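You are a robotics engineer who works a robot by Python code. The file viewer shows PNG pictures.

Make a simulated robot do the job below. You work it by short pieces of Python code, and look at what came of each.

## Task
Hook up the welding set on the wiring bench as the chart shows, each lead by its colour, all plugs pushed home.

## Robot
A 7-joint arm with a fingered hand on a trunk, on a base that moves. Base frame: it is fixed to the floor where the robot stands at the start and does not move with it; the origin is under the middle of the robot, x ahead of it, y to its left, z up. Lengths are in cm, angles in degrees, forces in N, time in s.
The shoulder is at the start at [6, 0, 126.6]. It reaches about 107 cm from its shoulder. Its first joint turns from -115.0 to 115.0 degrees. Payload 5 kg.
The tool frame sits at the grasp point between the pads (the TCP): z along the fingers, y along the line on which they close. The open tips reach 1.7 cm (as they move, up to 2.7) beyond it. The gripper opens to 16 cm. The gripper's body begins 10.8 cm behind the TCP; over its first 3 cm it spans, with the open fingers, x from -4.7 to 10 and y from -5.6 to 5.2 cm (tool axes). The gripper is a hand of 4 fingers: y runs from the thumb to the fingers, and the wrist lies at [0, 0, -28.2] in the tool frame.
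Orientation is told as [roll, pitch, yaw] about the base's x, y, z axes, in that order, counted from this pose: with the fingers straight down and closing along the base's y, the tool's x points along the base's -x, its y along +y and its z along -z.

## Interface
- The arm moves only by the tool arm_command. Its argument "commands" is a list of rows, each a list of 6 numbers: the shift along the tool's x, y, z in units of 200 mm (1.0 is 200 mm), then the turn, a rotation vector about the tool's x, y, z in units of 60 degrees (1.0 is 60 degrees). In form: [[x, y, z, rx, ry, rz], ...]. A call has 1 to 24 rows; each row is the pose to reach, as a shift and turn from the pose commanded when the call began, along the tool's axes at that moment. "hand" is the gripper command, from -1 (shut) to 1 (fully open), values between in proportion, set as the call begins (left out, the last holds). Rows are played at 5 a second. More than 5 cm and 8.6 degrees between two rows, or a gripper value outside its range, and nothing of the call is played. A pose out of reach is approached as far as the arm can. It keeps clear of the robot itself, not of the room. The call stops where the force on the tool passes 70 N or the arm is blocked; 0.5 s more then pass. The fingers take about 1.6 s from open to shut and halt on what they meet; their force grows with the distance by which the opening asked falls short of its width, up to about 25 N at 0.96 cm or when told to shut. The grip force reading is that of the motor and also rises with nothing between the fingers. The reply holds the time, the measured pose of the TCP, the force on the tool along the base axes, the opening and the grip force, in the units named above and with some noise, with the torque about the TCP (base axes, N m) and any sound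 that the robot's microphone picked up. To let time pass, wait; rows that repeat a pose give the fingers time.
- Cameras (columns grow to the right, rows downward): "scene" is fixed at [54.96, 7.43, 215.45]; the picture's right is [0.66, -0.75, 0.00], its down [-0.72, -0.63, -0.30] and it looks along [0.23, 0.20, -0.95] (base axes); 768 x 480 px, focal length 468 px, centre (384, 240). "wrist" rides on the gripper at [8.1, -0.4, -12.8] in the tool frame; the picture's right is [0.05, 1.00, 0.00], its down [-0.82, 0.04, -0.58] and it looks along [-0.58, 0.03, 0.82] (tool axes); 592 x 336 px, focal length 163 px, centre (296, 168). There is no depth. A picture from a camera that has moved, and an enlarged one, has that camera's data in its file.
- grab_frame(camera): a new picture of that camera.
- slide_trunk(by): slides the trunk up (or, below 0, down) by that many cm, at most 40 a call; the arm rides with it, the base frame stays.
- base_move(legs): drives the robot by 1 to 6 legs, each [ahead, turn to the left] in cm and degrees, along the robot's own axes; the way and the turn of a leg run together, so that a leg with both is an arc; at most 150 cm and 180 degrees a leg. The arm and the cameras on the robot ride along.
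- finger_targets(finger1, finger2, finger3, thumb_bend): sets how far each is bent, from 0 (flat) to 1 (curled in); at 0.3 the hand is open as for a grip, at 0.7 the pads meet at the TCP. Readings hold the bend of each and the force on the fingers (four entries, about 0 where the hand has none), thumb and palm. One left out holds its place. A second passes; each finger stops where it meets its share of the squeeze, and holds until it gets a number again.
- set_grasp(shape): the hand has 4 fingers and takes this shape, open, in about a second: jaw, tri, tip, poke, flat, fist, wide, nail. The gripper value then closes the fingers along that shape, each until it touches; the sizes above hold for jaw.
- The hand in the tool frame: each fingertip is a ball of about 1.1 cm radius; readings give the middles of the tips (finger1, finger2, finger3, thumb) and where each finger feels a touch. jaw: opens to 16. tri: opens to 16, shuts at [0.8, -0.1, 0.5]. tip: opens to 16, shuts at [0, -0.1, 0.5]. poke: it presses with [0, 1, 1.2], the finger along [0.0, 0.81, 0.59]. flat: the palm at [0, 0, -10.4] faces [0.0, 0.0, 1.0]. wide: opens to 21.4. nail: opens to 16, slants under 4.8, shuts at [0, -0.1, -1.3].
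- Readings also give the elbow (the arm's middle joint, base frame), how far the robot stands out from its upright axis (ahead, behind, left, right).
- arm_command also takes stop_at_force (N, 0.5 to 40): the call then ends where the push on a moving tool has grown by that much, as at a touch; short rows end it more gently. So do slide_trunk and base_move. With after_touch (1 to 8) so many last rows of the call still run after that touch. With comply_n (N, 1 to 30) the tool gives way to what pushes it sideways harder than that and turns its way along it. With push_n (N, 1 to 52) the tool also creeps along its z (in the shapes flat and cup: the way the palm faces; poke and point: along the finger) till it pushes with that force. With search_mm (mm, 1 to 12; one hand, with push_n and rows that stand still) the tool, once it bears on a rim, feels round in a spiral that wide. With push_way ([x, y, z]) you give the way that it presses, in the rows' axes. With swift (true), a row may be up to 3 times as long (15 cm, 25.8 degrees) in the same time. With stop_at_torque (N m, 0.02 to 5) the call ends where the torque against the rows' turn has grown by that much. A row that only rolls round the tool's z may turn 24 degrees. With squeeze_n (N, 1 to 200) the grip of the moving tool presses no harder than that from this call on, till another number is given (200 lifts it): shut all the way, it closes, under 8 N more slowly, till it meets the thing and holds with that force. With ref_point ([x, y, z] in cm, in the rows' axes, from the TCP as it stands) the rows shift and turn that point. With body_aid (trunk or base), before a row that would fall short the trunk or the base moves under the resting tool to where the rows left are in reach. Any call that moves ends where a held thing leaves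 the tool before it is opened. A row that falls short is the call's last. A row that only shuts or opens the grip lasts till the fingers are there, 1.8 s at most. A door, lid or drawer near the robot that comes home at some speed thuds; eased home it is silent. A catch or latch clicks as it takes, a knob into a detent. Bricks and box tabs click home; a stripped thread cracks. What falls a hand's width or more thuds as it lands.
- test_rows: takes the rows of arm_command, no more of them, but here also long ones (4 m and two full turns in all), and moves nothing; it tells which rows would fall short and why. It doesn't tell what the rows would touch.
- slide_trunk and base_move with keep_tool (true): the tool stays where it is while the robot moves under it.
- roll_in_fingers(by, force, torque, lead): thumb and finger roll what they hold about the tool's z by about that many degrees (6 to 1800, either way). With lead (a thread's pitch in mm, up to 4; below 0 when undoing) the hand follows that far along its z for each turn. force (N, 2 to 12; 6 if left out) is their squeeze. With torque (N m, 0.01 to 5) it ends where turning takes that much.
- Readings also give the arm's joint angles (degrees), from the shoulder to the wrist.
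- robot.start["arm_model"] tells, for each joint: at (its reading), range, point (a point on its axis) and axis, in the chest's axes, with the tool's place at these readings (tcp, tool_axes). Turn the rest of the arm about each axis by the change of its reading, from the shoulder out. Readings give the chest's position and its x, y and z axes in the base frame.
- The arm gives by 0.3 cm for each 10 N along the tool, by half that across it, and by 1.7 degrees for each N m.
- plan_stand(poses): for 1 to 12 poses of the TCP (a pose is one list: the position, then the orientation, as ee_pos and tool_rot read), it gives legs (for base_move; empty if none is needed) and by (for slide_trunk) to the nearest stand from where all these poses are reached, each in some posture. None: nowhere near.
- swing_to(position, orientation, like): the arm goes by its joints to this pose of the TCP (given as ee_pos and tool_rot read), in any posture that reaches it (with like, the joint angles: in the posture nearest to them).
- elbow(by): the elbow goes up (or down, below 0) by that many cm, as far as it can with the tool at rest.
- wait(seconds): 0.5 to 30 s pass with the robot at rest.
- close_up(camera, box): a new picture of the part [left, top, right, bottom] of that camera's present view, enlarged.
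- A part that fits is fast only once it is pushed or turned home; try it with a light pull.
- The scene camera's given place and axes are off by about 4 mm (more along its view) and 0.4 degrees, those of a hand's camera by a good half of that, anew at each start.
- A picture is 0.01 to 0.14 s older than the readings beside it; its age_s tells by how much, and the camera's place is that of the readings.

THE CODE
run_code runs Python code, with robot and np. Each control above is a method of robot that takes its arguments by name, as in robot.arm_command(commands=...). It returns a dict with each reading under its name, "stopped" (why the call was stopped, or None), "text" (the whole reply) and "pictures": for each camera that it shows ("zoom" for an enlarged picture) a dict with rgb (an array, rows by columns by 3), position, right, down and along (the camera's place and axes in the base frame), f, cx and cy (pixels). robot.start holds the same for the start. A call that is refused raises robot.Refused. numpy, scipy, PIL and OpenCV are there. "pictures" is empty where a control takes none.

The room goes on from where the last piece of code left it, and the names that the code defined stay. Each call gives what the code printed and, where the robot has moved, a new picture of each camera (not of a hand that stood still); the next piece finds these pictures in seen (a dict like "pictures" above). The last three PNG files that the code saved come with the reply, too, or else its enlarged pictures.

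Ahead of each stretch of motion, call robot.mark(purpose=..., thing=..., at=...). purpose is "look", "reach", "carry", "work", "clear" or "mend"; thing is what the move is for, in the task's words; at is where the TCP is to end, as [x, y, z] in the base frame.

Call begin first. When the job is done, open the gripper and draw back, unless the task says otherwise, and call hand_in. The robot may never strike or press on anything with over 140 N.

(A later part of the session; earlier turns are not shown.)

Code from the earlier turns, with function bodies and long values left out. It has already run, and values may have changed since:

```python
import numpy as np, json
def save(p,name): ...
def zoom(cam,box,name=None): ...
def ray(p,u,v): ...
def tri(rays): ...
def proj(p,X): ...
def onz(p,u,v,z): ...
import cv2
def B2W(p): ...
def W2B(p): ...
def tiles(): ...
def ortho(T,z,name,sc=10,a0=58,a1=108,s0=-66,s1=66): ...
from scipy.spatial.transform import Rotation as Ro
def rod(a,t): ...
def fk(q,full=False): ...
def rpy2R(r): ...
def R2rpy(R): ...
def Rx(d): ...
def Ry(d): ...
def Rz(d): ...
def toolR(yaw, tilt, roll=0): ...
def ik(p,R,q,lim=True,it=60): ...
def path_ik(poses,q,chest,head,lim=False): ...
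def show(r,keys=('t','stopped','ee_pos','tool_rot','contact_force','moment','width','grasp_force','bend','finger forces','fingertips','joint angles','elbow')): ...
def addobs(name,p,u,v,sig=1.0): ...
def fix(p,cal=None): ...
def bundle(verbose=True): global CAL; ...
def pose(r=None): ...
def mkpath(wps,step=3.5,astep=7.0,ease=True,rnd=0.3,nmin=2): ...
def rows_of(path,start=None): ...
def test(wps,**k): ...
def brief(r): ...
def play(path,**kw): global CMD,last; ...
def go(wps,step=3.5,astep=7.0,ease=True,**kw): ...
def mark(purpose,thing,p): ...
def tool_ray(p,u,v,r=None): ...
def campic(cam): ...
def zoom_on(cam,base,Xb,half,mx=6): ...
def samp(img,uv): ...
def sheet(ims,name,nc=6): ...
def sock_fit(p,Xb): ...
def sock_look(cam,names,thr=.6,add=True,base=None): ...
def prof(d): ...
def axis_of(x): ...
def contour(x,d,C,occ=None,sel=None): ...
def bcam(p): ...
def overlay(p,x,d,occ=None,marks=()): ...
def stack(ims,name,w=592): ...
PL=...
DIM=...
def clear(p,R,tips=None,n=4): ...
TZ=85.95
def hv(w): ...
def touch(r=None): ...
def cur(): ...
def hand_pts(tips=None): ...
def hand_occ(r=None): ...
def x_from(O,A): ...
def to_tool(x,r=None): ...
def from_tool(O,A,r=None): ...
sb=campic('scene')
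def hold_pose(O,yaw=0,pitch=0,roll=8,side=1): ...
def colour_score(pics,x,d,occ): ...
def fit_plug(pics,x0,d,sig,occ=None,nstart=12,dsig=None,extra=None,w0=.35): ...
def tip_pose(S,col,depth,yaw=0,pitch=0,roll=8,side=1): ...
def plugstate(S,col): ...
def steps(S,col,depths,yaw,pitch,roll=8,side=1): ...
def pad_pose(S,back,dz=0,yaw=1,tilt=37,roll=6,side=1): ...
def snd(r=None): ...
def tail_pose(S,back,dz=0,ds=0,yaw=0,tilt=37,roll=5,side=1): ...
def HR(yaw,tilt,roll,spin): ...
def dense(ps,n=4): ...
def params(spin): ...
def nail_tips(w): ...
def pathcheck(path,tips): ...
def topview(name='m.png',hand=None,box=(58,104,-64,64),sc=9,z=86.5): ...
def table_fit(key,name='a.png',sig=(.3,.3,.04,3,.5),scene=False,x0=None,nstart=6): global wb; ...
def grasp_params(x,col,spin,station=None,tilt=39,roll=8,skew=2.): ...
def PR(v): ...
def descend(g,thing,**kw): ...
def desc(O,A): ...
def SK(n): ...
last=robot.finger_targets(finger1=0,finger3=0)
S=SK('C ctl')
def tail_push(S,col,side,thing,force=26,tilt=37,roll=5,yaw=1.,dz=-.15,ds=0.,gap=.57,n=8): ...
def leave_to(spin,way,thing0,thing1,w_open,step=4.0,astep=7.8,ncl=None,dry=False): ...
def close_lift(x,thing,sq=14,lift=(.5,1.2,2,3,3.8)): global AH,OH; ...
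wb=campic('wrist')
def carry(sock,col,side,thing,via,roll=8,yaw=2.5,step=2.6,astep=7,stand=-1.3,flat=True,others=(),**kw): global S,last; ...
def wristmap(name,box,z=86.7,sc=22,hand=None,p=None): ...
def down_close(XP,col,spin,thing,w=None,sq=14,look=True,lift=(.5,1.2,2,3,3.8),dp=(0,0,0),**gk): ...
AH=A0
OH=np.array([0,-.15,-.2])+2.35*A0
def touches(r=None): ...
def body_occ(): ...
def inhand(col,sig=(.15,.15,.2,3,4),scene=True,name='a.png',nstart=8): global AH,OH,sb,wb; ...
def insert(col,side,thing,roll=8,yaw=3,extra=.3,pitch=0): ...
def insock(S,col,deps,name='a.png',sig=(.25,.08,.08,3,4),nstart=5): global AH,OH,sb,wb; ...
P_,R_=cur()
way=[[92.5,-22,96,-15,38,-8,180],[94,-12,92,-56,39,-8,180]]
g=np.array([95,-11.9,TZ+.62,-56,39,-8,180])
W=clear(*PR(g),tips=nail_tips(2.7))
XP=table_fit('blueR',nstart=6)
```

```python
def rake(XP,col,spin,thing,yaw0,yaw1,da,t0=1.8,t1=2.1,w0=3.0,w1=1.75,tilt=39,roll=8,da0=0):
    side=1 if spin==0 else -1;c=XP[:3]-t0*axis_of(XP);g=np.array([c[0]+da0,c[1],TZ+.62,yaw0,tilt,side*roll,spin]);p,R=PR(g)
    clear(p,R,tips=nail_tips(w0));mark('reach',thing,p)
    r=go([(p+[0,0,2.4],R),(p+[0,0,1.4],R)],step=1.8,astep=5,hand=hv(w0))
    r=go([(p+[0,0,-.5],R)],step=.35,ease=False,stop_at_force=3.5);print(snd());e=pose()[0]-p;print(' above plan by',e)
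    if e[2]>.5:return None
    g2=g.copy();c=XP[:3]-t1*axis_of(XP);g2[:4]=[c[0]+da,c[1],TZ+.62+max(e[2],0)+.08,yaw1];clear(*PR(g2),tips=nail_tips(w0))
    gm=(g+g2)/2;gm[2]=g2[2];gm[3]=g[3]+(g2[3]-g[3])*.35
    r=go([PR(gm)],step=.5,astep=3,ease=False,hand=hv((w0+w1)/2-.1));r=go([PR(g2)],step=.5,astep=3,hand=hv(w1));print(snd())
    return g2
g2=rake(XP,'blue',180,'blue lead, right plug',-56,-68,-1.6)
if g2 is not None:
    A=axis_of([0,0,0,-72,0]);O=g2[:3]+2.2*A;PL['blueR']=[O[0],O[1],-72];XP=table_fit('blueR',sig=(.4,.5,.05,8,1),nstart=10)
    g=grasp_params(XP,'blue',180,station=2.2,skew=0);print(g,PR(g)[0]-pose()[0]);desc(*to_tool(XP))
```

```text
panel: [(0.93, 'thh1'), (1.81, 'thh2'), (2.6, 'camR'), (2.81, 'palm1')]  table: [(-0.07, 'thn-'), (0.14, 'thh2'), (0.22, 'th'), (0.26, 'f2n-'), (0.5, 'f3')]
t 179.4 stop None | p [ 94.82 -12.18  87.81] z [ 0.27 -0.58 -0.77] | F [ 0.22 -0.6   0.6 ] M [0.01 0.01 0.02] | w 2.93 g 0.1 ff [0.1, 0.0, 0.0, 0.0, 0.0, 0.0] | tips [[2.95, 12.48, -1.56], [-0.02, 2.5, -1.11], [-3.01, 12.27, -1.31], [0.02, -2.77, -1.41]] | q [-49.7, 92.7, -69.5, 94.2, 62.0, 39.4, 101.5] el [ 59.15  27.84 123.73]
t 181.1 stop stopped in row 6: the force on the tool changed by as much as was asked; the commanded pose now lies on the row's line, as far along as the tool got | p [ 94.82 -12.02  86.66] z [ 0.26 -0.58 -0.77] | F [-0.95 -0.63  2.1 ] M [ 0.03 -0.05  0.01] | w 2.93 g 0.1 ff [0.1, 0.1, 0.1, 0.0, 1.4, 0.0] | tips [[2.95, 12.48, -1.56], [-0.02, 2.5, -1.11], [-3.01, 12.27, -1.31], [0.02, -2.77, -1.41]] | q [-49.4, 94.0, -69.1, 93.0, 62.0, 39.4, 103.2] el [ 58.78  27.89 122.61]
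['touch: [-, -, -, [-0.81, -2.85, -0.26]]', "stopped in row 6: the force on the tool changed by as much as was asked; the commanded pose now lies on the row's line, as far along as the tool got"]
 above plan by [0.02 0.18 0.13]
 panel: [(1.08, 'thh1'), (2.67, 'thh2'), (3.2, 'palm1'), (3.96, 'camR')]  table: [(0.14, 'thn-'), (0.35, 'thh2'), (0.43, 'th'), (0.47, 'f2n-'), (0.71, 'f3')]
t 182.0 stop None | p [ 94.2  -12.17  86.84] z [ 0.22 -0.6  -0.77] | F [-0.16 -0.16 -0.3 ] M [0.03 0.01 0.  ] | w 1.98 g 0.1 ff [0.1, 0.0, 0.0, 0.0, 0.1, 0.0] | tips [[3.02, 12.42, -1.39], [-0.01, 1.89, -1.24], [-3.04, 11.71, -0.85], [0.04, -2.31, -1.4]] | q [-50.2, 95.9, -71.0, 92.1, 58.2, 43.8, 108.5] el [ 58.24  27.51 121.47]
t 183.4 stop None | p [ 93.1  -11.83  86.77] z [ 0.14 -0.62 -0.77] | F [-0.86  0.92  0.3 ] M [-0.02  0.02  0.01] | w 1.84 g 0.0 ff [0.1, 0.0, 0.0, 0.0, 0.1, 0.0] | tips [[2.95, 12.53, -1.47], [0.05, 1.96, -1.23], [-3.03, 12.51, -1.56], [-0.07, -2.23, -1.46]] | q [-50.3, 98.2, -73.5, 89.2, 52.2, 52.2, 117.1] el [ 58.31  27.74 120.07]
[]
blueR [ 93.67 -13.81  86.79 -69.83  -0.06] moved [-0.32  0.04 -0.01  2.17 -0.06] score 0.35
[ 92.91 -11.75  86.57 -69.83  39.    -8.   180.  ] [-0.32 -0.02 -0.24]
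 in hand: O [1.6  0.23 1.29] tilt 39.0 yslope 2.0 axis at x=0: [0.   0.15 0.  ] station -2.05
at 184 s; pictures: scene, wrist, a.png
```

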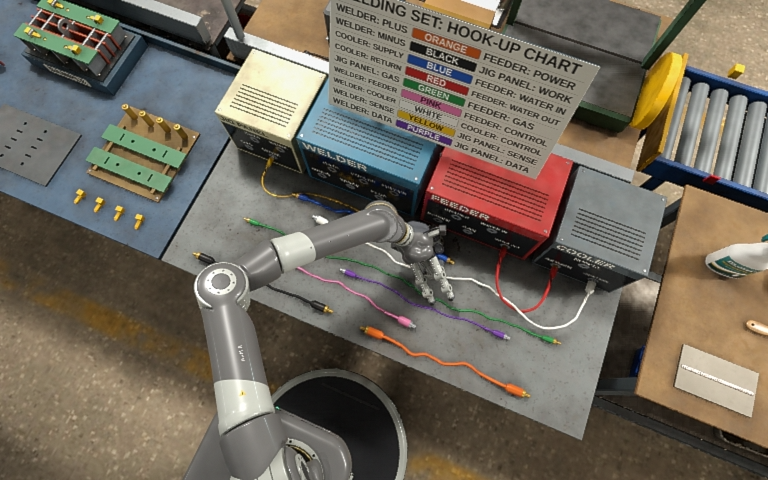

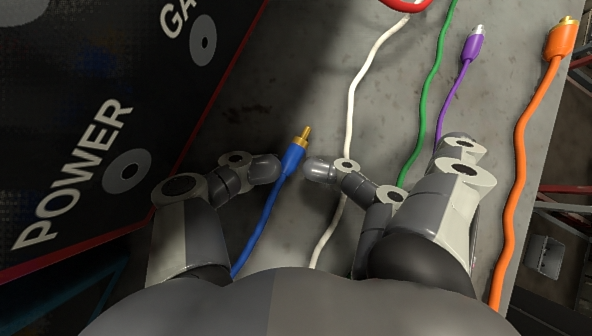

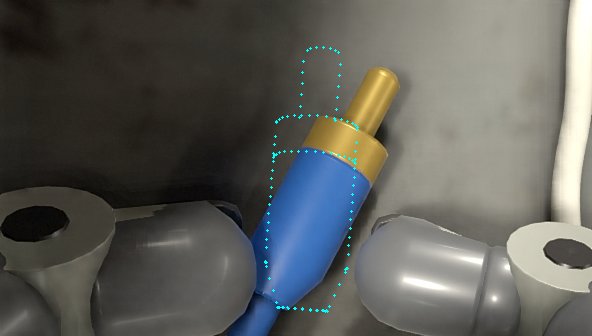

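```python
PL['blueR']=[93.0,-14.0,-97];XP=table_fit('blueR',sig=(.4,.4,.05,5,1),nstart=8,name='b.png')
c=XP[:3]-2.15*axis_of(XP);g=np.array([92.1,c[1],TZ+.8,-91,39,-8,180]);clear(*PR(g))
p0=params(180);gm=(p0+g)/2;gm[0]=g[0]+.25;gm[3]=p0[3]-7
mark('reach','blue lead, right plug',PR(g)[0])
r=go([PR(gm),PR(g)],step=.6,astep=4);print(snd())
PL['blueR']=[91.9,XP[1],-100];XP=table_fit('blueR',sig=(.4,.3,.05,5,1),nstart=8)
g=grasp_params(XP,'blue',180,station=2.15,skew=0);print(g,PR(g)[0]-pose()[0]);desc(*to_tool(XP))
```

```text
blueR [ 92.93 -13.91  86.75 -93.43   0.17] moved [-0.07  0.09 -0.05  3.57  0.17] score 0.61
 panel: [(0.84, 'thh1'), (1.04, 'w2'), (2.31, 'w1'), (2.67, 'palm1')]  table: [(0.19, 'thn-'), (0.4, 'thh2'), (0.43, 'f2n-'), (0.48, 'th'), (0.71, 'f3')]
t 185.6 stop None | p [ 91.86 -11.78  86.61] z [-0.12 -0.63 -0.77] | F [ 0.1  -0.35  1.7 ] M [-0.01 -0.05  0.  ] | w 1.82 g 0.0 ff [0.0, 0.1, 0.0, 0.0, 1.5, 0.1] | tips [[2.95, 12.53, -1.47], [0.05, 1.96, -1.23], [-3.03, 12.51, -1.56], [-0.04, -2.18, -1.38]] | q [-43.1, 102.1, -79.3, 74.2, 36.3, 77.3, 137.3] el [ 61.33  23.49 117.75]
['touch: [-, -, -, [-0.7, -2.09, -0.29]]']
blueR [ 91.7  -13.85  86.78 -98.47   0.25] moved [-0.2   0.06 -0.02  1.53  0.25] score 0.60
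[ 92.01 -11.72  86.57 -98.47  39.    -8.   180.  ] [-0.01  0.03 -0.08]
 in hand: O [1.7  0.14 1.2 ] tilt 40.1 yslope 7.0 axis at x=0: [-0.   -0.14 -0.23] station -2.24
at 186 s; pictures: scene, wrist, b.png, a.png
```

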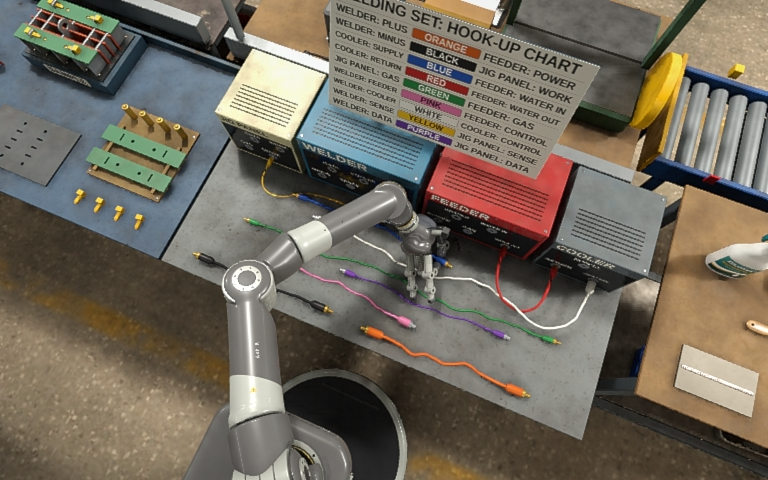

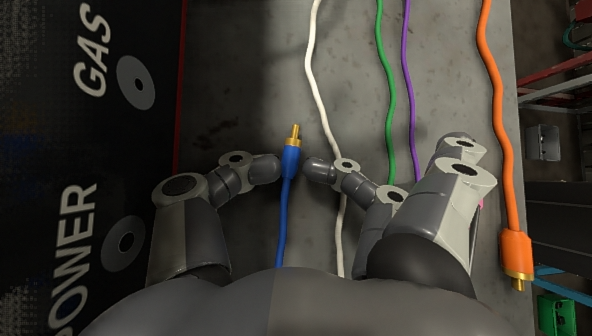

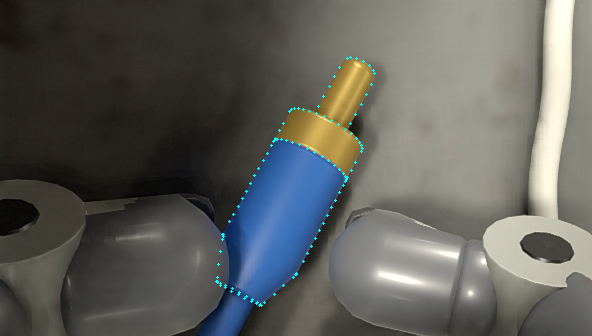

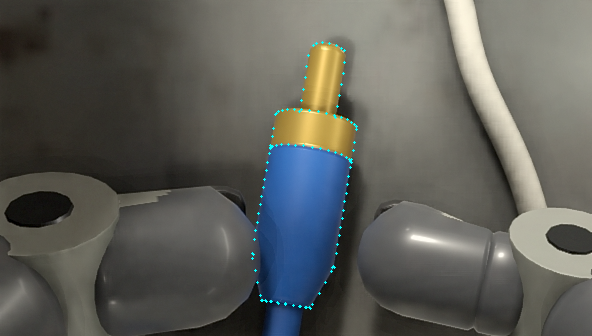

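```python
r=close_lift(XP,'blue lead, right plug',200,(.5,1.2,2,3,3.8));print(snd())
x=inhand('blue',sig=(.25,.25,.2,4,3),name='b.png')
if last['width']>.4 and not r['stopped']:r=carry('C sup','blue',-1,'blue lead, right plug',[[90.5,-22,97,-85],[91.5,-38,99,-50],[95,-45.5,98.4,-12]],others=['F win'],step=3.2,astep=6.5)
```

```text
t 186.5 stop None | p [ 91.84 -11.78  86.58] z [-0.12 -0.63 -0.77] | F [-0.92 -0.22  1.3 ] M [ 0.02 -0.03  0.01] | w 0.96 g 19.6 ff [0.1, 13.2, 0.0, 0.1, 12.8, 0.1] | tips [[3.0, 12.06, -0.99], [0.01, 1.56, -1.21], [-2.98, 12.0, -1.13], [-0.01, -1.66, -1.48]] | q [-43.1, 102.1, -79.3, 74.2, 36.3, 77.3, 137.3] el [ 61.32  23.93 117.83]
['mean force: [0.29, 0.16, 0.97]', 'touch: [-, [0.2, 0.7, -0.31], -, [-0.31, -0.84, -0.51]]']
t 187.9 stop None | p [ 91.82 -11.87  90.33] z [-0.12 -0.63 -0.77] | F [ 0.09  0.92 -1.  ] M [0.   0.   0.03] | w 0.72 g 11.5 ff [0.1, 9.5, 0.0, 0.0, 9.5, 0.1] | tips [[3.03, 9.42, 0.53], [-0.02, 1.38, -1.18], [-3.0, 9.4, 0.47], [-0.01, -1.66, -1.48]] | q [-43.9, 98.8, -80.2, 76.7, 34.1, 78.4, 134.7] el [ 61.24  24.3  120.2 ]
['touch: [-, [0.11, 0.71, -0.32], -, [-0.24, -0.86, -0.38]]']
plug [ 91.88 -13.83  90.27 -92.19   0.4 ] score 0.60 n 1
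plug [ 91.91 -13.78  90.47 -92.94   0.46] score 0.59 n 2
 in hand: O [ 1.57 -0.12  1.08] tilt 39.1 yslope 1.6 axis at x=0: [ 0.   -0.17 -0.2 ] station -2.03
 rows 18 | panel 1.64 (w2,row 0) | table 4.78 (thn-,row 0)
t 192.9 stop None | p [ 97.4  -46.35  97.95] z [ 0.62 -0.12 -0.77] | F [-0.44  0.57  0.6 ] M [-0.01  0.   -0.04] | w 13.12 g 8.8 ff [0.1, 8.9, 0.0, 0.1, 9.1, 0.1] | tips [[3.03, 12.61, -1.72], [-0.02, 1.38, -1.18], [-3.05, 12.07, -1.09], [-0.01, -1.66, -1.48]] | q [12.9, 69.3, -49.6, 77.5, 88.7, 57.9, -29.7] el [ 66.72 -10.62 137.92]
['touch: [-, [0.08, 0.75, -0.33], -, [-0.28, -0.73, -0.33]]']
plug [ 99.42 -46.25  98.04  -1.12   6.19] score 0.61 n 1
plug [ 99.43 -46.23  98.16  -1.26   4.71] score 0.61 n 2
 in hand: O [ 1.72 -0.11  1.08] tilt 34.1 yslope 1.0 axis at x=0: [ 0.   -0.15 -0.08] station -2.08
wrist C sup d [-0.06 -0.33] R 1.432 inl 0.99 ok
rms 0.34 {'scene': array([-0.32,  0.2 , -0.34, -0.11,  0.05,  0.17]), 'wrist': array([ 0.33, -0.21, -0.12, -0.29, -0.05, -0.  ])} []
[101.79 -46.12  97.98]
 tip-socket [-0.87 -0.14  0.3 ] yaw,pitch [-1.26  4.71]
at 193 s; pictures: scene, wrist, b.png, a.png
```

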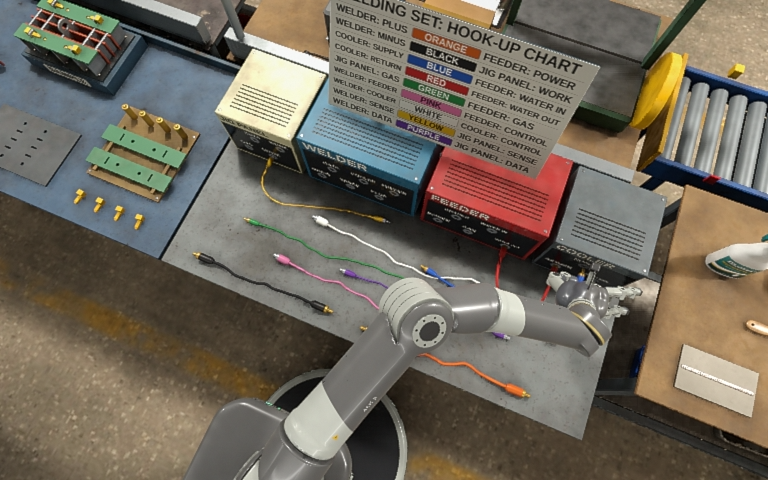

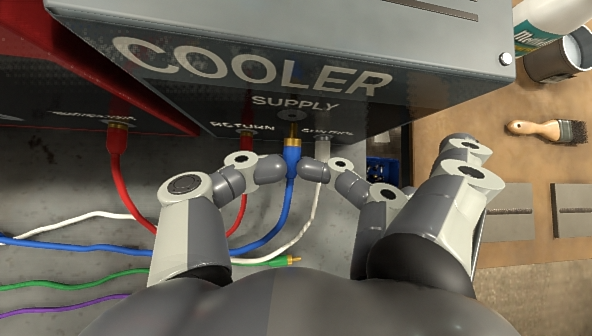

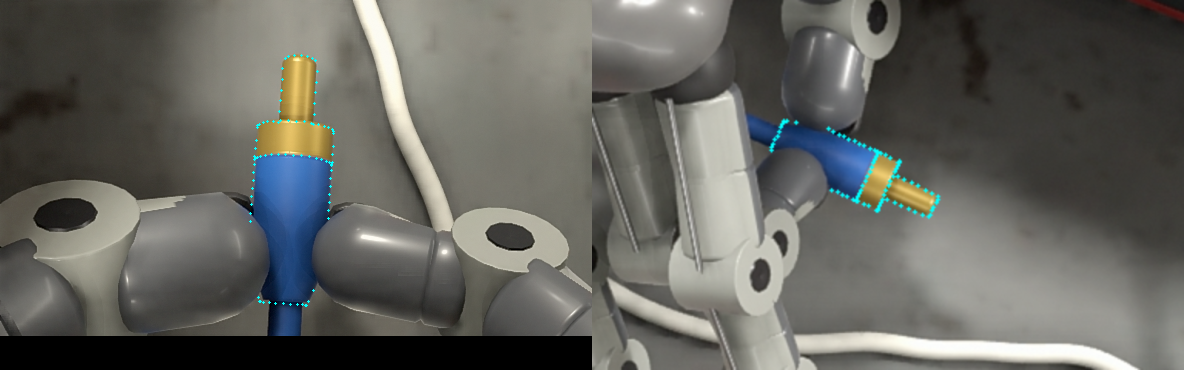

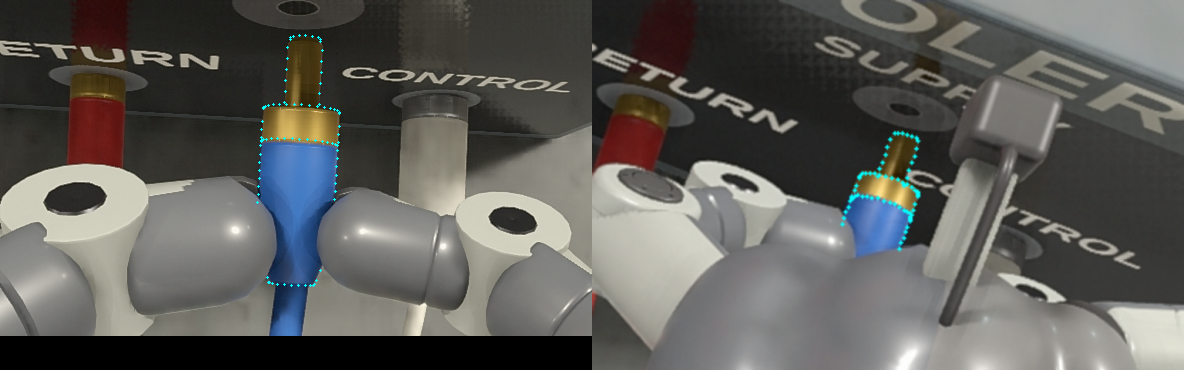

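```python
def insert(col,side,thing,roll=8,yaw=3,extra=.2,pitch=0):
    global SC
    Lp=DIM[col][0];d0=plugstate(S,col)[0];end=Lp*.62+extra
    deps=[x_ for x_ in (-1.2,-.8,-.5,-.25,0,.2,.4,.6,.8,1.0,1.2) if d0+.1<x_<end-.1]+[end,end]
    path=[hold_pose(S+[d_,0,0]-Lp*axis_of([0,0,0,yaw*side,pitch]),yaw*side,pitch,roll,side) for d_ in deps];mark('work',thing,path[-1][0]);clear(*path[-1],n=2)
    r=play(path,stop_at_force=7);print(snd());plugstate(S,col)
    x=insock(S,col,[0,.4,Lp*.6],sig=(.15,.08,.1,3,4),nstart=4,name='b.png');return S[0]-x[0]
_insock=insock
def insock(S,col,deps,name='a.png',sig=(.25,.08,.08,3,4),nstart=5):
    global OH,AH,wb,sb,SC
    wb=campic('wrist');sb=campic('scene');d=DIM[col];occ=body_occ();ho=hand_occ();B=AH[0]>0
    pw=zoom_on('wrist',wb,S+[-d[2]/2-.3,0,0],d[2]/2+1.3 if B else 1.5+d[3]);ps=zoom_on('scene',sb,S+[-1.5,0,0],3);xs=[]
    for dep in deps:
        x,d,sc=fit_plug([pw] if B else [pw,ps],[S[0]-d[0]+dep,S[1],S[2],0,0],d,sig,ho if B else occ,nstart=nstart,w0=.2);xs.append((sc,x))
    SC,x=max(xs,key=lambda t:t[0]);OH,AH=to_tool(x);print('gap %.2f'%(S[0]-x[0]),'score %.2f'%SC,[(round(float(S[0]-b[0]),2),round(float(a),2)) for a,b in xs]);plugstate(S,col)
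    u,v=np.clip(proj(bcam(ps),S+[-1.5,0,0]).astype(int),[112,70],[656,410])
    im=cv2.resize((255*(np.asarray(ps['rgb'])[v-70:v+70,u-112:u+112]/255)**.55).astype(np.uint8),None,fx=3,fy=3,interpolation=cv2.INTER_CUBIC)
    for a,b in (proj(bcam(ps),contour(x,d,bcam(ps)['position'],occ)[0][::2])-[u-112,v-70])*3:cv2.circle(im,(int(a),int(b)),1,(0,255,255),-1)
    stack([overlay(pw,x,d,ho),im],name,480);return x
def seat(col,side,thing,troll=8,force=37,minsc=.45,**kw):
    Lp=DIM[col][0];gap=insert(col,side,thing,**kw)
    if gap>Lp-.38 or SC<minsc:print('NOT SURE IT IS IN');return False
    r=tail_push(S,col,side,thing,force=force,roll=troll,gap=gap,dz=-.15,n=9)
    ok='snap' in r['text'];insock(S,col,[Lp*.55,Lp],sig=(.15,.04,.04,2,3),nstart=3);print('SNAP' if ok else 'NO SNAP');return ok
ok=seat('blue',-1,'blue lead, right plug',yaw=4,pitch=2)
```

```text
tip-socket [-0.87 -0.14  0.3 ] yaw,pitch [-1.26  4.71]
 panel: [(0.31, 'camR'), (0.45, 'f1')]  table: [(11.4, 'f2n-'), (11.47, 'thn-'), (11.55, 'f3')]
t 195.2 stop None | p [ 99.14 -45.86  97.76] z [ 0.58 -0.15 -0.8 ] | F [-3.67 -0.58  0.4 ] M [-0.   -0.01 -0.01] | w 13.12 g 10.6 ff [0.1, 11.0, 0.1, 0.0, 10.3, 0.0] | tips [[3.03, 12.61, -1.72], [-0.02, 1.38, -1.18], [-3.05, 12.07, -1.09], [-0.01, -1.66, -1.48]] | q [10.9, 71.0, -51.6, 73.8, 84.9, 55.1, -19.1] el [ 67.24  -9.28 137.18]
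['touch: [-, [-0.2, 0.69, -0.2], -, [-0.42, -0.83, -0.2]]']
 tip-socket [ 0.88  0.17 -0.05] yaw,pitch [-4.1   2.14]
gap 1.05 score 0.55 [(1.3, 0.38), (1.05, 0.55), (0.46, 0.29)]
 tip-socket [0.44 0.05 0.11] yaw,pitch [-4.06  7.05]
t 196.5 stop None | p [ 96.3  -46.36  97.09] z [ 0.6  -0.12 -0.79] | F [-0.79  0.79 -0.1 ] M [-0.01  0.    0.01] | w 2.25 g 0.1 ff [0.0, 0.0, 0.1, 0.0, 0.1, 0.0] | tips [[2.95, 12.48, -1.5], [-0.06, 2.16, -1.23], [-2.99, 12.37, -1.49], [0.03, -2.42, -1.43]] | q [13.3, 69.3, -49.1, 78.1, 87.3, 57.4, -29.6] el [ 66.41 -10.91 138.33]
 off by [ 0.06 -0.05 -0.25]
t 198.9 stop None | p [ 97.13 -46.78  96.84] z [ 0.59 -0.12 -0.8 ] | F [-30.24   2.53   1.2 ] M [-0.02 -0.15  0.22] | w 0.0 g 25.3 ff [0.0, 0.0, 0.0, 0.0, 23.4, 0.0] | tips [[3.0, 10.63, -0.09], [0.05, 0.8, -1.28], [-2.95, 10.53, -0.07], [-0.03, -1.38, -1.51]] | q [13.7, 70.8, -49.3, 74.6, 85.5, 56.6, -25.9] el [ 66.53 -11.27 137.08]
['mean force: [-11.2, -1.99, 0.39]', 'touch: [-, -, -, [0.67, -0.75, -0.27]]']
gap 0.70 score 0.56 [(0.7, 0.56), (0.03, 0.26)]
 tip-socket [0.79 0.16 0.13] yaw,pitch [3.3  6.23]
NO SNAP
at 199 s; pictures: scene, wrist, b.png, a.png
```

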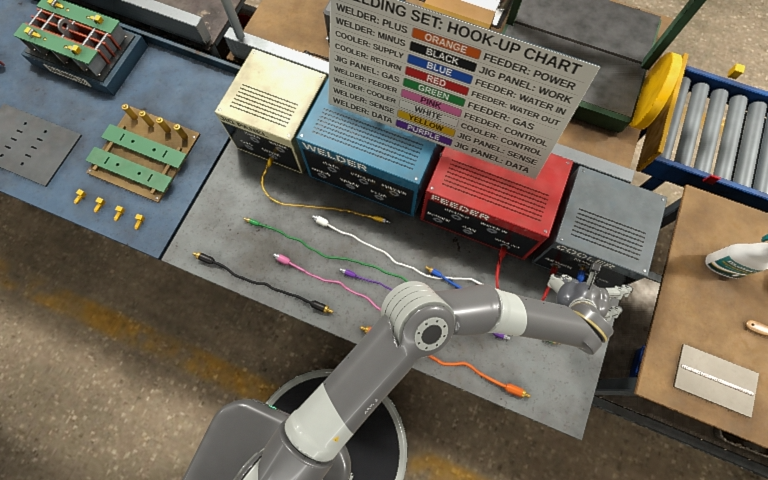

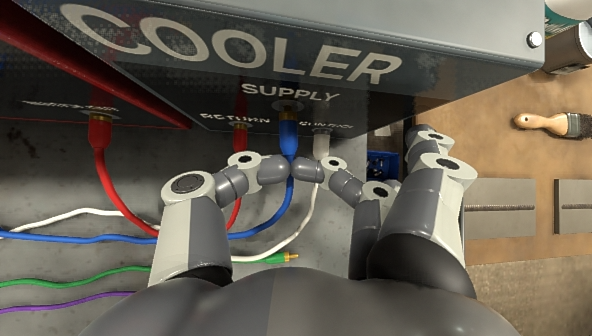

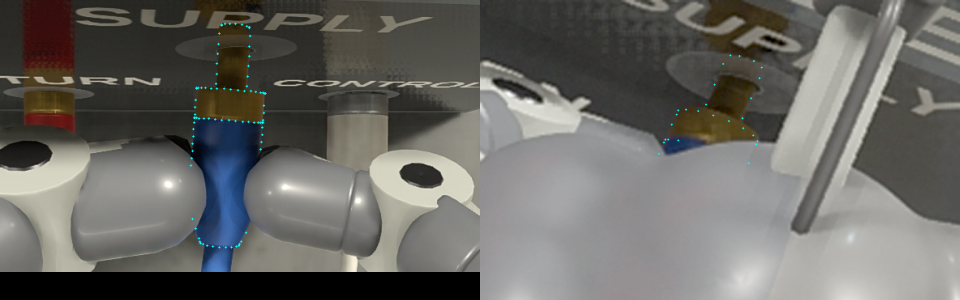

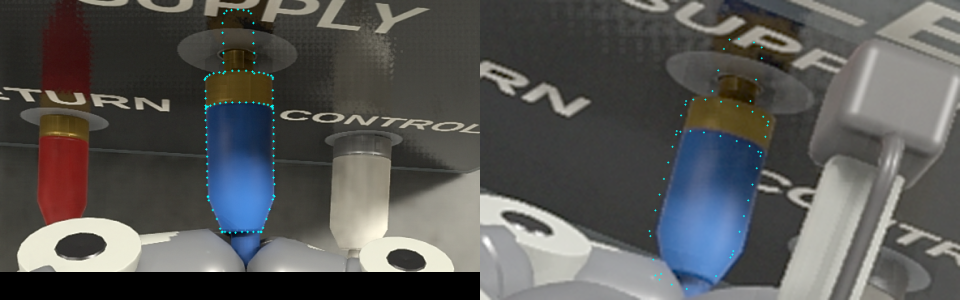

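```python
def press_on(force=38,n=7):
    P_,R_=cur();F=W2B(last['contact_force']);e=np.clip(F*[0,1,1]*.06,-.25,.25)
    r=play([(P_+e,R_)]*n,push_n=force,push_way=list(R_.T@[1,0,0]));print(snd());return r
def tail_push(S,col,side,thing,force=38,tilt=37,roll=5,yaw=1.,dz=-.15,ds=None,gap=.57,n=9):
    d=DIM[col];ds=-S[1]*.004 if ds is None else ds;w=tail_pose(S,gap+d[2]+1.5,dz,ds,yaw,tilt,roll,side);P_,R_=pose()
    mark('work',thing,w[0]+[.9,0,0]);dv=w[0]-P_;rv=Ro.from_matrix(w[1]@R_.T).as_rotvec()
    path=[(P_+dv*np.array([a,b,b]),Ro.from_rotvec(rv*a).as_matrix()@R_) for a,b in((.05,0),(.35,.15),(.7,.55),(.95,.9),(1,1))]
    r=play(path,hand=hv(2*d[3]+.7),squeeze_n=200);e=w[0]-pose()[0];print(' off by',e)
    P_,R_=cur();e[0]=0
    if np.linalg.norm(e)<.2:e*=0
    else:n+=7
    r=play([(P_+e*.7,R_)]*n,hand=-1,push_n=force,push_way=list(R_.T@[1,0,0]));print(snd())
    if 'snap' not in r['text'] and not r['stopped'] and -W2B(r['contact_force'])[0]>10:r=press_on(force+4)
    return r
r=press_on();x=insock(S,'blue',[.8,1.5],sig=(.15,.04,.04,2,3),nstart=3)
```

```text
t 200.7 stop None | p [ 97.18 -46.78  96.82] z [ 0.59 -0.12 -0.8 ] | F [-39.38   2.92  -0.2 ] M [-0.03 -0.21  0.27] | w 0.09 g 24.8 ff [0.1, 0.0, 0.1, 0.1, 32.9, 0.0] | tips [[3.06, 9.47, 0.5], [0.05, 0.8, -1.28], [-3.0, 9.4, 0.44], [-0.03, -1.38, -1.51]] | q [13.7, 70.9, -49.3, 74.4, 85.3, 56.4, -25.5] el [ 66.67 -10.98 137.05]
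['mean force: [-36.31, -8.89, 0.18]', 'touch: [-, -, -, [0.76, -0.62, -0.3]]']
gap 0.66 score 0.56 [(0.66, 0.56), (0.01, 0.26)]
 tip-socket [0.83 0.19 0.08] yaw,pitch [3.33 5.29]
at 201 s; pictures: scene, wrist, a.png
```

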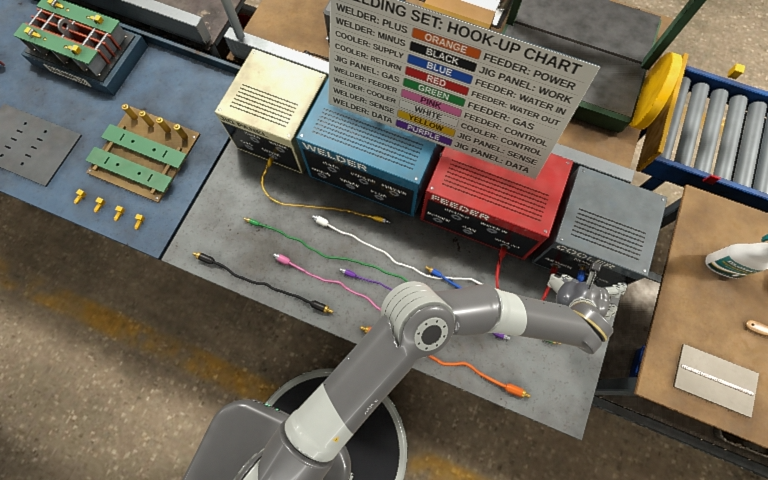

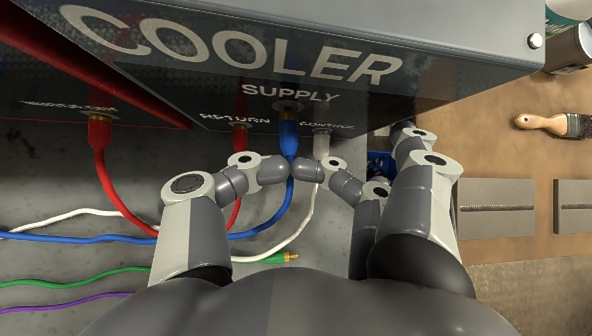

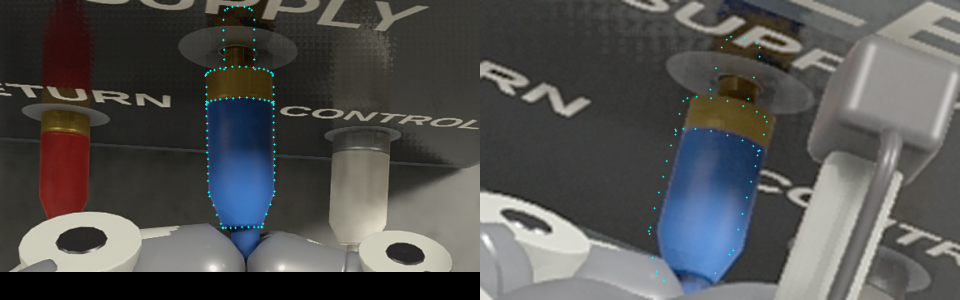

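```python
P_,R_=cur()
r=play([(P_+[0,.2,.08],R_),(P_+[0,.4,.16],R_)]+[(P_+[0,.5,.2],R_)]*6,push_n=38,push_way=list(R_.T@[1,0,0]));print(snd())
x=insock(S,'blue',[.8,1.5],sig=(.15,.04,.04,2,3),nstart=3)
```

```text
t 202.5 stop None | p [ 97.67 -46.52  96.94] z [ 0.59 -0.13 -0.8 ] | F [-37.32   1.82   1.  ] M [-0.02 -0.18  0.18] | w 0.09 g 24.4 ff [0.0, 0.0, 0.0, 0.0, 31.3, 0.0] | tips [[3.06, 9.47, 0.5], [0.05, 0.8, -1.28], [-3.0, 9.4, 0.44], [-0.03, -1.38, -1.51]] | q [13.2, 70.8, -49.4, 74.2, 85.1, 55.9, -24.4] el [ 66.89 -10.84 136.92]
['mean force: [-35.08, -10.37, 0.33]', 'touch: [-, -, -, [0.67, -0.61, -0.31]]', 'heard: snap']
gap 0.15 score 0.55 [(0.51, 0.42), (0.15, 0.55)]
 tip-socket [ 1.34 -0.01  0.09] yaw,pitch [0.22 4.66]
at 203 s; pictures: scene, wrist, a.png
```

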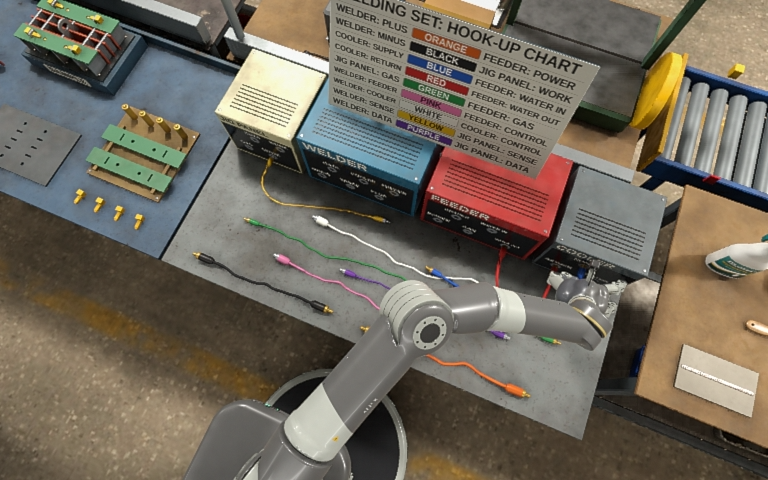

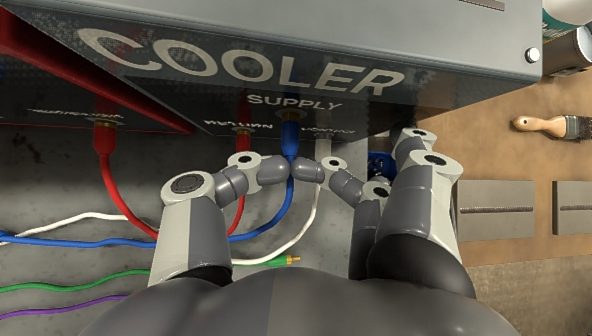

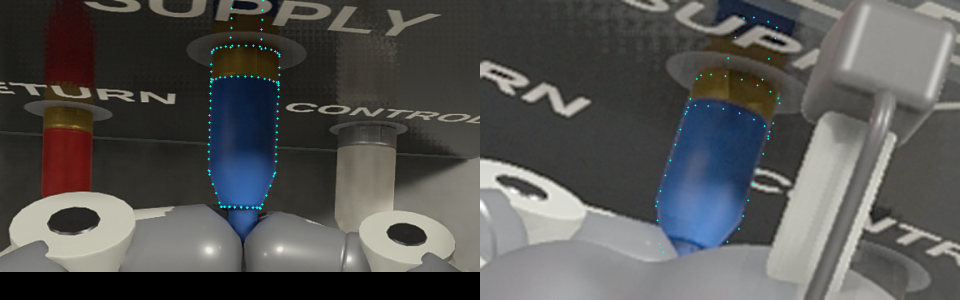

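```python
topview('a.png',box=(72,103,-25,58),sc=13)
```

```text
at 203 s; pictures: a.png
```

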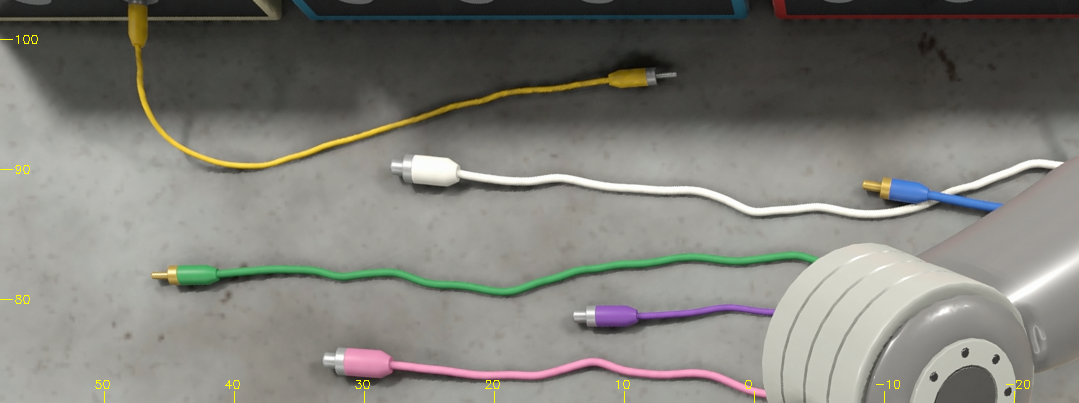

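```python
PL['blueL']=[88.6,-9.8,83];PL['whiteL']=[90,26.8,87];PL['yellowR']=[97.1,7.6,-86]
way=[[89,-40,103,20,25,-3,135],[87,-22,99,65,30,5,35],[88.3,-12,90.5,83,39,8,0]]
leave_to(180,way,'','',1.5,dry=True)
p0=params(180)
test(dense([p0]+way+[[88.3,-12,86.6,83,39,8,0],[91,-17,97,45,37,8,0],[98,-21,98,0,37,8,0]]),step=4,astep=7.8)
```

```text
rows 34 | panel 0.27 (f1,row 4) | table 3.96 (thn+,row 33)
35 rows: every row is in reach
fingertips at the last pose, as now bent (base frame): [[79.2, 13.5, 89.7], [87.8, 16.5, 91.9], [78.8, 18.1, 93.6], [90.0, 16.9, 91.8]]
45 rows: every row is in reach
fingertips at the last pose, as now bent (base frame): [[95.3, 20.7, 97.6], [99.5, 12.5, 99.6], [100.0, 21.6, 101.3], [100.1, 10.4, 99.4]]
at 203 s; pictures: scene, wrist
```

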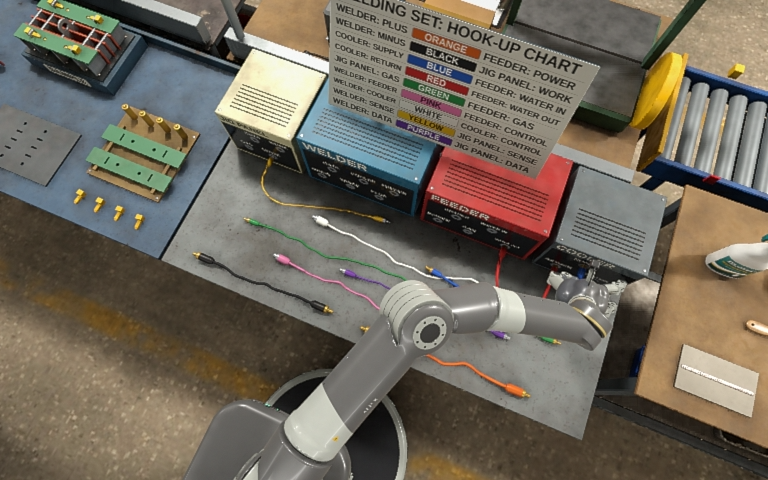

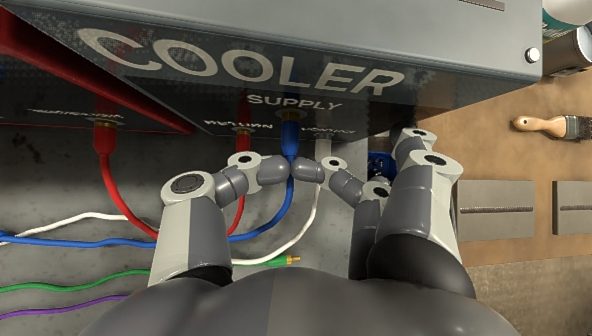

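```python
import inspect
print(params(180))
way=[[86,-41,103,8,25,-3,140],[85,-23,99.5,62,30,5,35],[88.3,-12,90.5,83,39,8,0]]
leave_to(180,way,'blue lead, right plug','blue lead, left plug',1.5,dry=True)
topview('m.png');
```

```text
[ 98.39 -46.43  96.69  -1.21  36.12  -8.21 180.  ]
 rows 34 | panel 2.99 (f1,row 0) | table 3.96 (thn+,row 33)
35 rows: every row is in reach
fingertips at the last pose, as now bent (base frame): [[79.2, 13.5, 89.7], [87.8, 16.5, 91.9], [78.8, 18.1, 93.6], [90.0, 16.9, 91.8]]
at 203 s; pictures: scene, wrist, m.png
```

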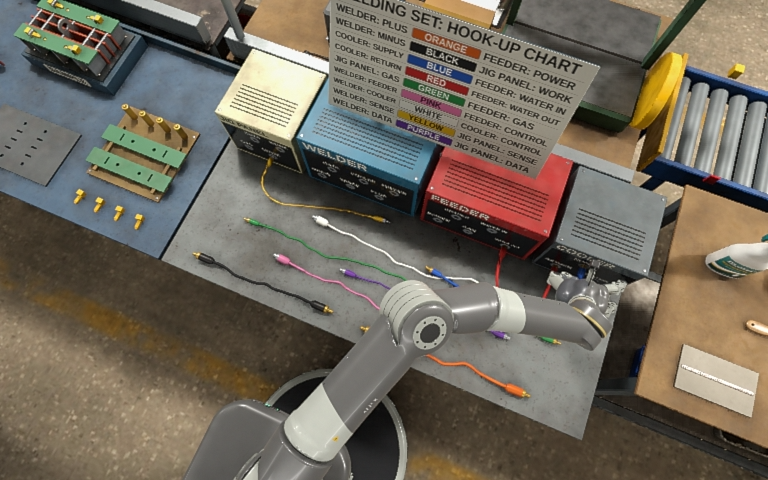

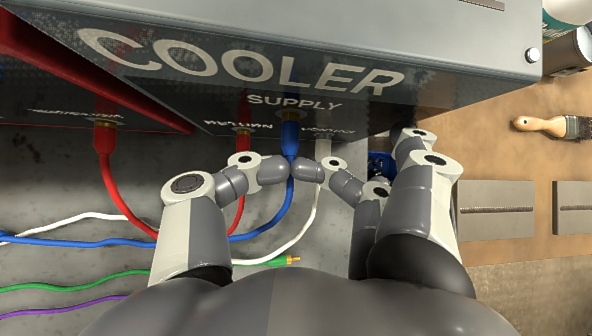

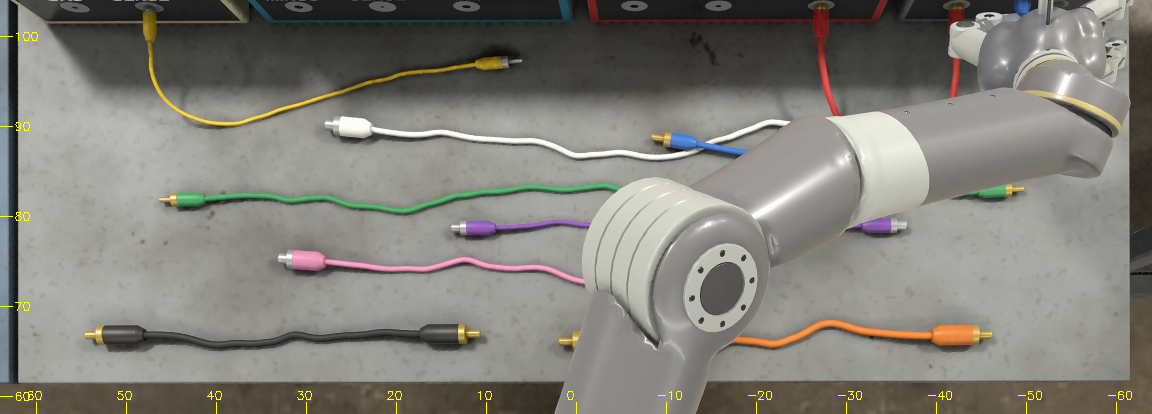

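```python
r=leave_to(180,way,'blue lead, right plug','blue lead, left plug',1.5)
print(snd())
XP=table_fit('blueL',sig=(.5,.5,.04,5,.5),nstart=10)
wristmap('b.png',(80,98,-26,-2),sc=30)
```

```text
rows 34 | panel 2.99 (f1,row 0) | table 3.96 (thn+,row 33)
t 205.4 stop None | p [ 87.31 -36.9  102.48] z [ 0.44  0.12 -0.89] | F [ 0.41 -0.35  1.5 ] M [0.01 0.03 0.01] | w 1.51 g 0.0 ff [0.0, 0.0, 0.0, 0.0, 0.1, 0.0] | tips [[3.07, 12.48, -1.54], [0.06, 1.83, -1.17], [-3.0, 12.48, -1.46], [-0.05, -2.08, -1.4]] | q [13.7, 51.4, -42.7, 91.7, 55.8, 66.6, -98.3] el [ 61.63  -9.43 148.47]
t 210.3 stop None | p [ 86.64 -16.43  94.32] z [ 0.06  0.59 -0.81] | F [-0.66  0.22 -0.7 ] M [-0.01 -0.01 -0.01] | w 1.51 g 0.0 ff [0.1, 0.1, 0.0, 0.1, 0.0, 0.1] | tips [[3.07, 12.48, -1.54], [0.06, 1.83, -1.17], [-3.0, 12.48, -1.46], [-0.05, -2.08, -1.4]] | q [73.3, 96.0, 83.2, 81.1, -84.9, 89.5, -172.6] el [ 45.77 -34.96 122.38]
['out of reach, approached as far as the arm can: row 21 (row 21: joint 7 at its end (1 is at the shoulder); short by 1.9 cm and 7.0 degrees)']
blueL [88.53 -9.98 86.73 78.62 -0.53] moved [-0.07 -0.18 -0.07 -4.38 -0.53] score 0.60
at 210 s; pictures: scene, wrist, a.png, b.png
```

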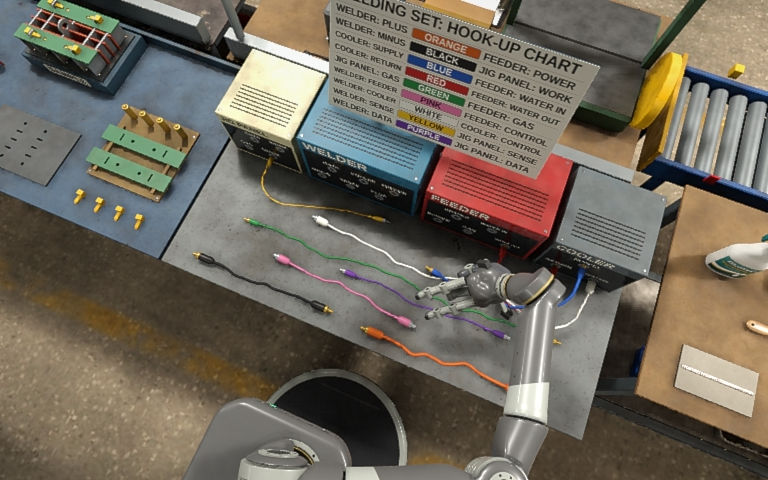

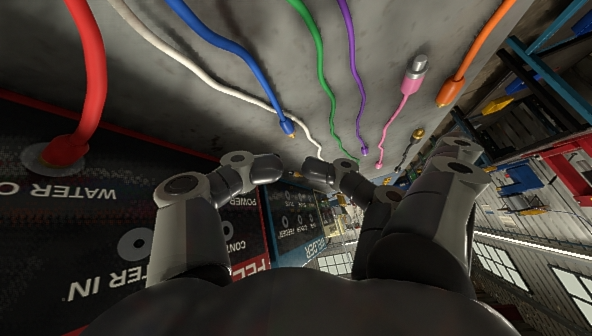

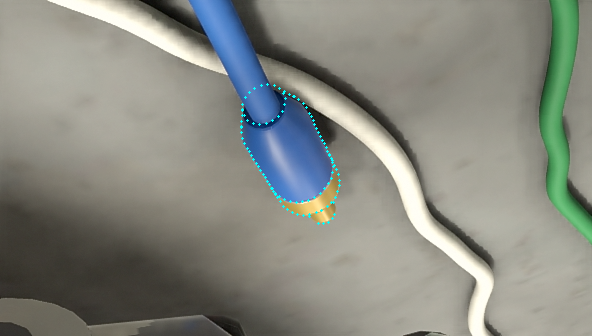

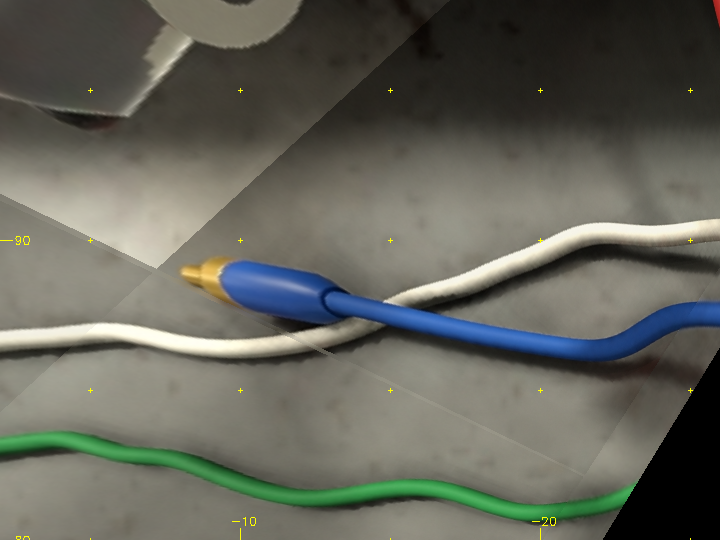

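```python
print(params(0))
print([ (j['range'],j['at']) for j in robot.start['arm_model']['joints']] if 'joints' in robot.start['arm_model'] else robot.start['arm_model'])
g=grasp_params(XP,'blue',0,station=2.0);print(g)
p,R=PR(g)
test([(p+[0,0,2.5],R),(p,R)],step=1.5,astep=5)
W=clear(p,R,tips=nail_tips(1.45))
wristmap('b.png',(80,98,-26,-2),sc=30,hand=[W])
```

```text
[ 86.77 -16.55  94.34  62.04  33.42  15.26   0.  ]
{'at': [5.27, 9.96, 9.5, 101.82, -24.86, 80.9, -108.36], 'range': [[-112.0, 112.0], [-18.0, 155.0], [-147.0, 147.0], [2.0, 147.0], [-164.0, 164.0], [-164.0, 164.0], [-172.0, 172.0]], 'point': [[6.0, -0.01, -9.99], [5.99, -0.01, 0.01], [7.99, -0.2, 11.44], [16.54, -0.33, 37.44], [29.66, 0.63, 36.47], [54.42, 2.69, 26.62], [54.42, 2.69, 19.62]], 'axis': [[0.0, 0.0001, -1.0], [0.0919, 0.9958, 0.0001], [0.1722, -0.016, 0.9849], [-0.0713, 0.997, 0.0286], [0.9264, 0.0768, -0.3687], [0.2727, 0.8219, -0.5001], [0.0001, 0.0, -1.0]], 'slides': [False, False, False, False, False, False, False], 'tcp': [54.42, 2.69, -1.56], 'tool_axes': [[-1.0, 0.0, -0.0001], [0.0, 1.0, 0.0], [0.0001, 0.0, -1.0]]}
[ 88.14 -11.94  86.57  80.62  39.     8.     0.  ]
8 rows: would fall short: row 1, 2, 3, 4, 5, 6, 7, 8 (row 1: joint 7 at its end (1 is at the shoulder); short by 0.7 cm and 2.0 degrees; another posture of the arm reaches the last pose; with body_aid the robot looks for a place from which the rows are in reach)
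fingertips at the last pose, as now bent (base frame): [[75.6, 11.2, 87.4], [85.8, 15.4, 87.6], [75.4, 15.9, 91.1], [89.7, 15.9, 87.2]]
 panel: [(5.76, 'thh1'), (7.31, 'palm3'), (8.03, 'thh2'), (8.1, 'w2')]  table: [(0.04, 'thn+'), (0.15, 'f2n+'), (0.24, 'thh2'), (0.32, 'th'), (0.5, 'f1')]
at 210 s; pictures: scene, wrist, b.png
```

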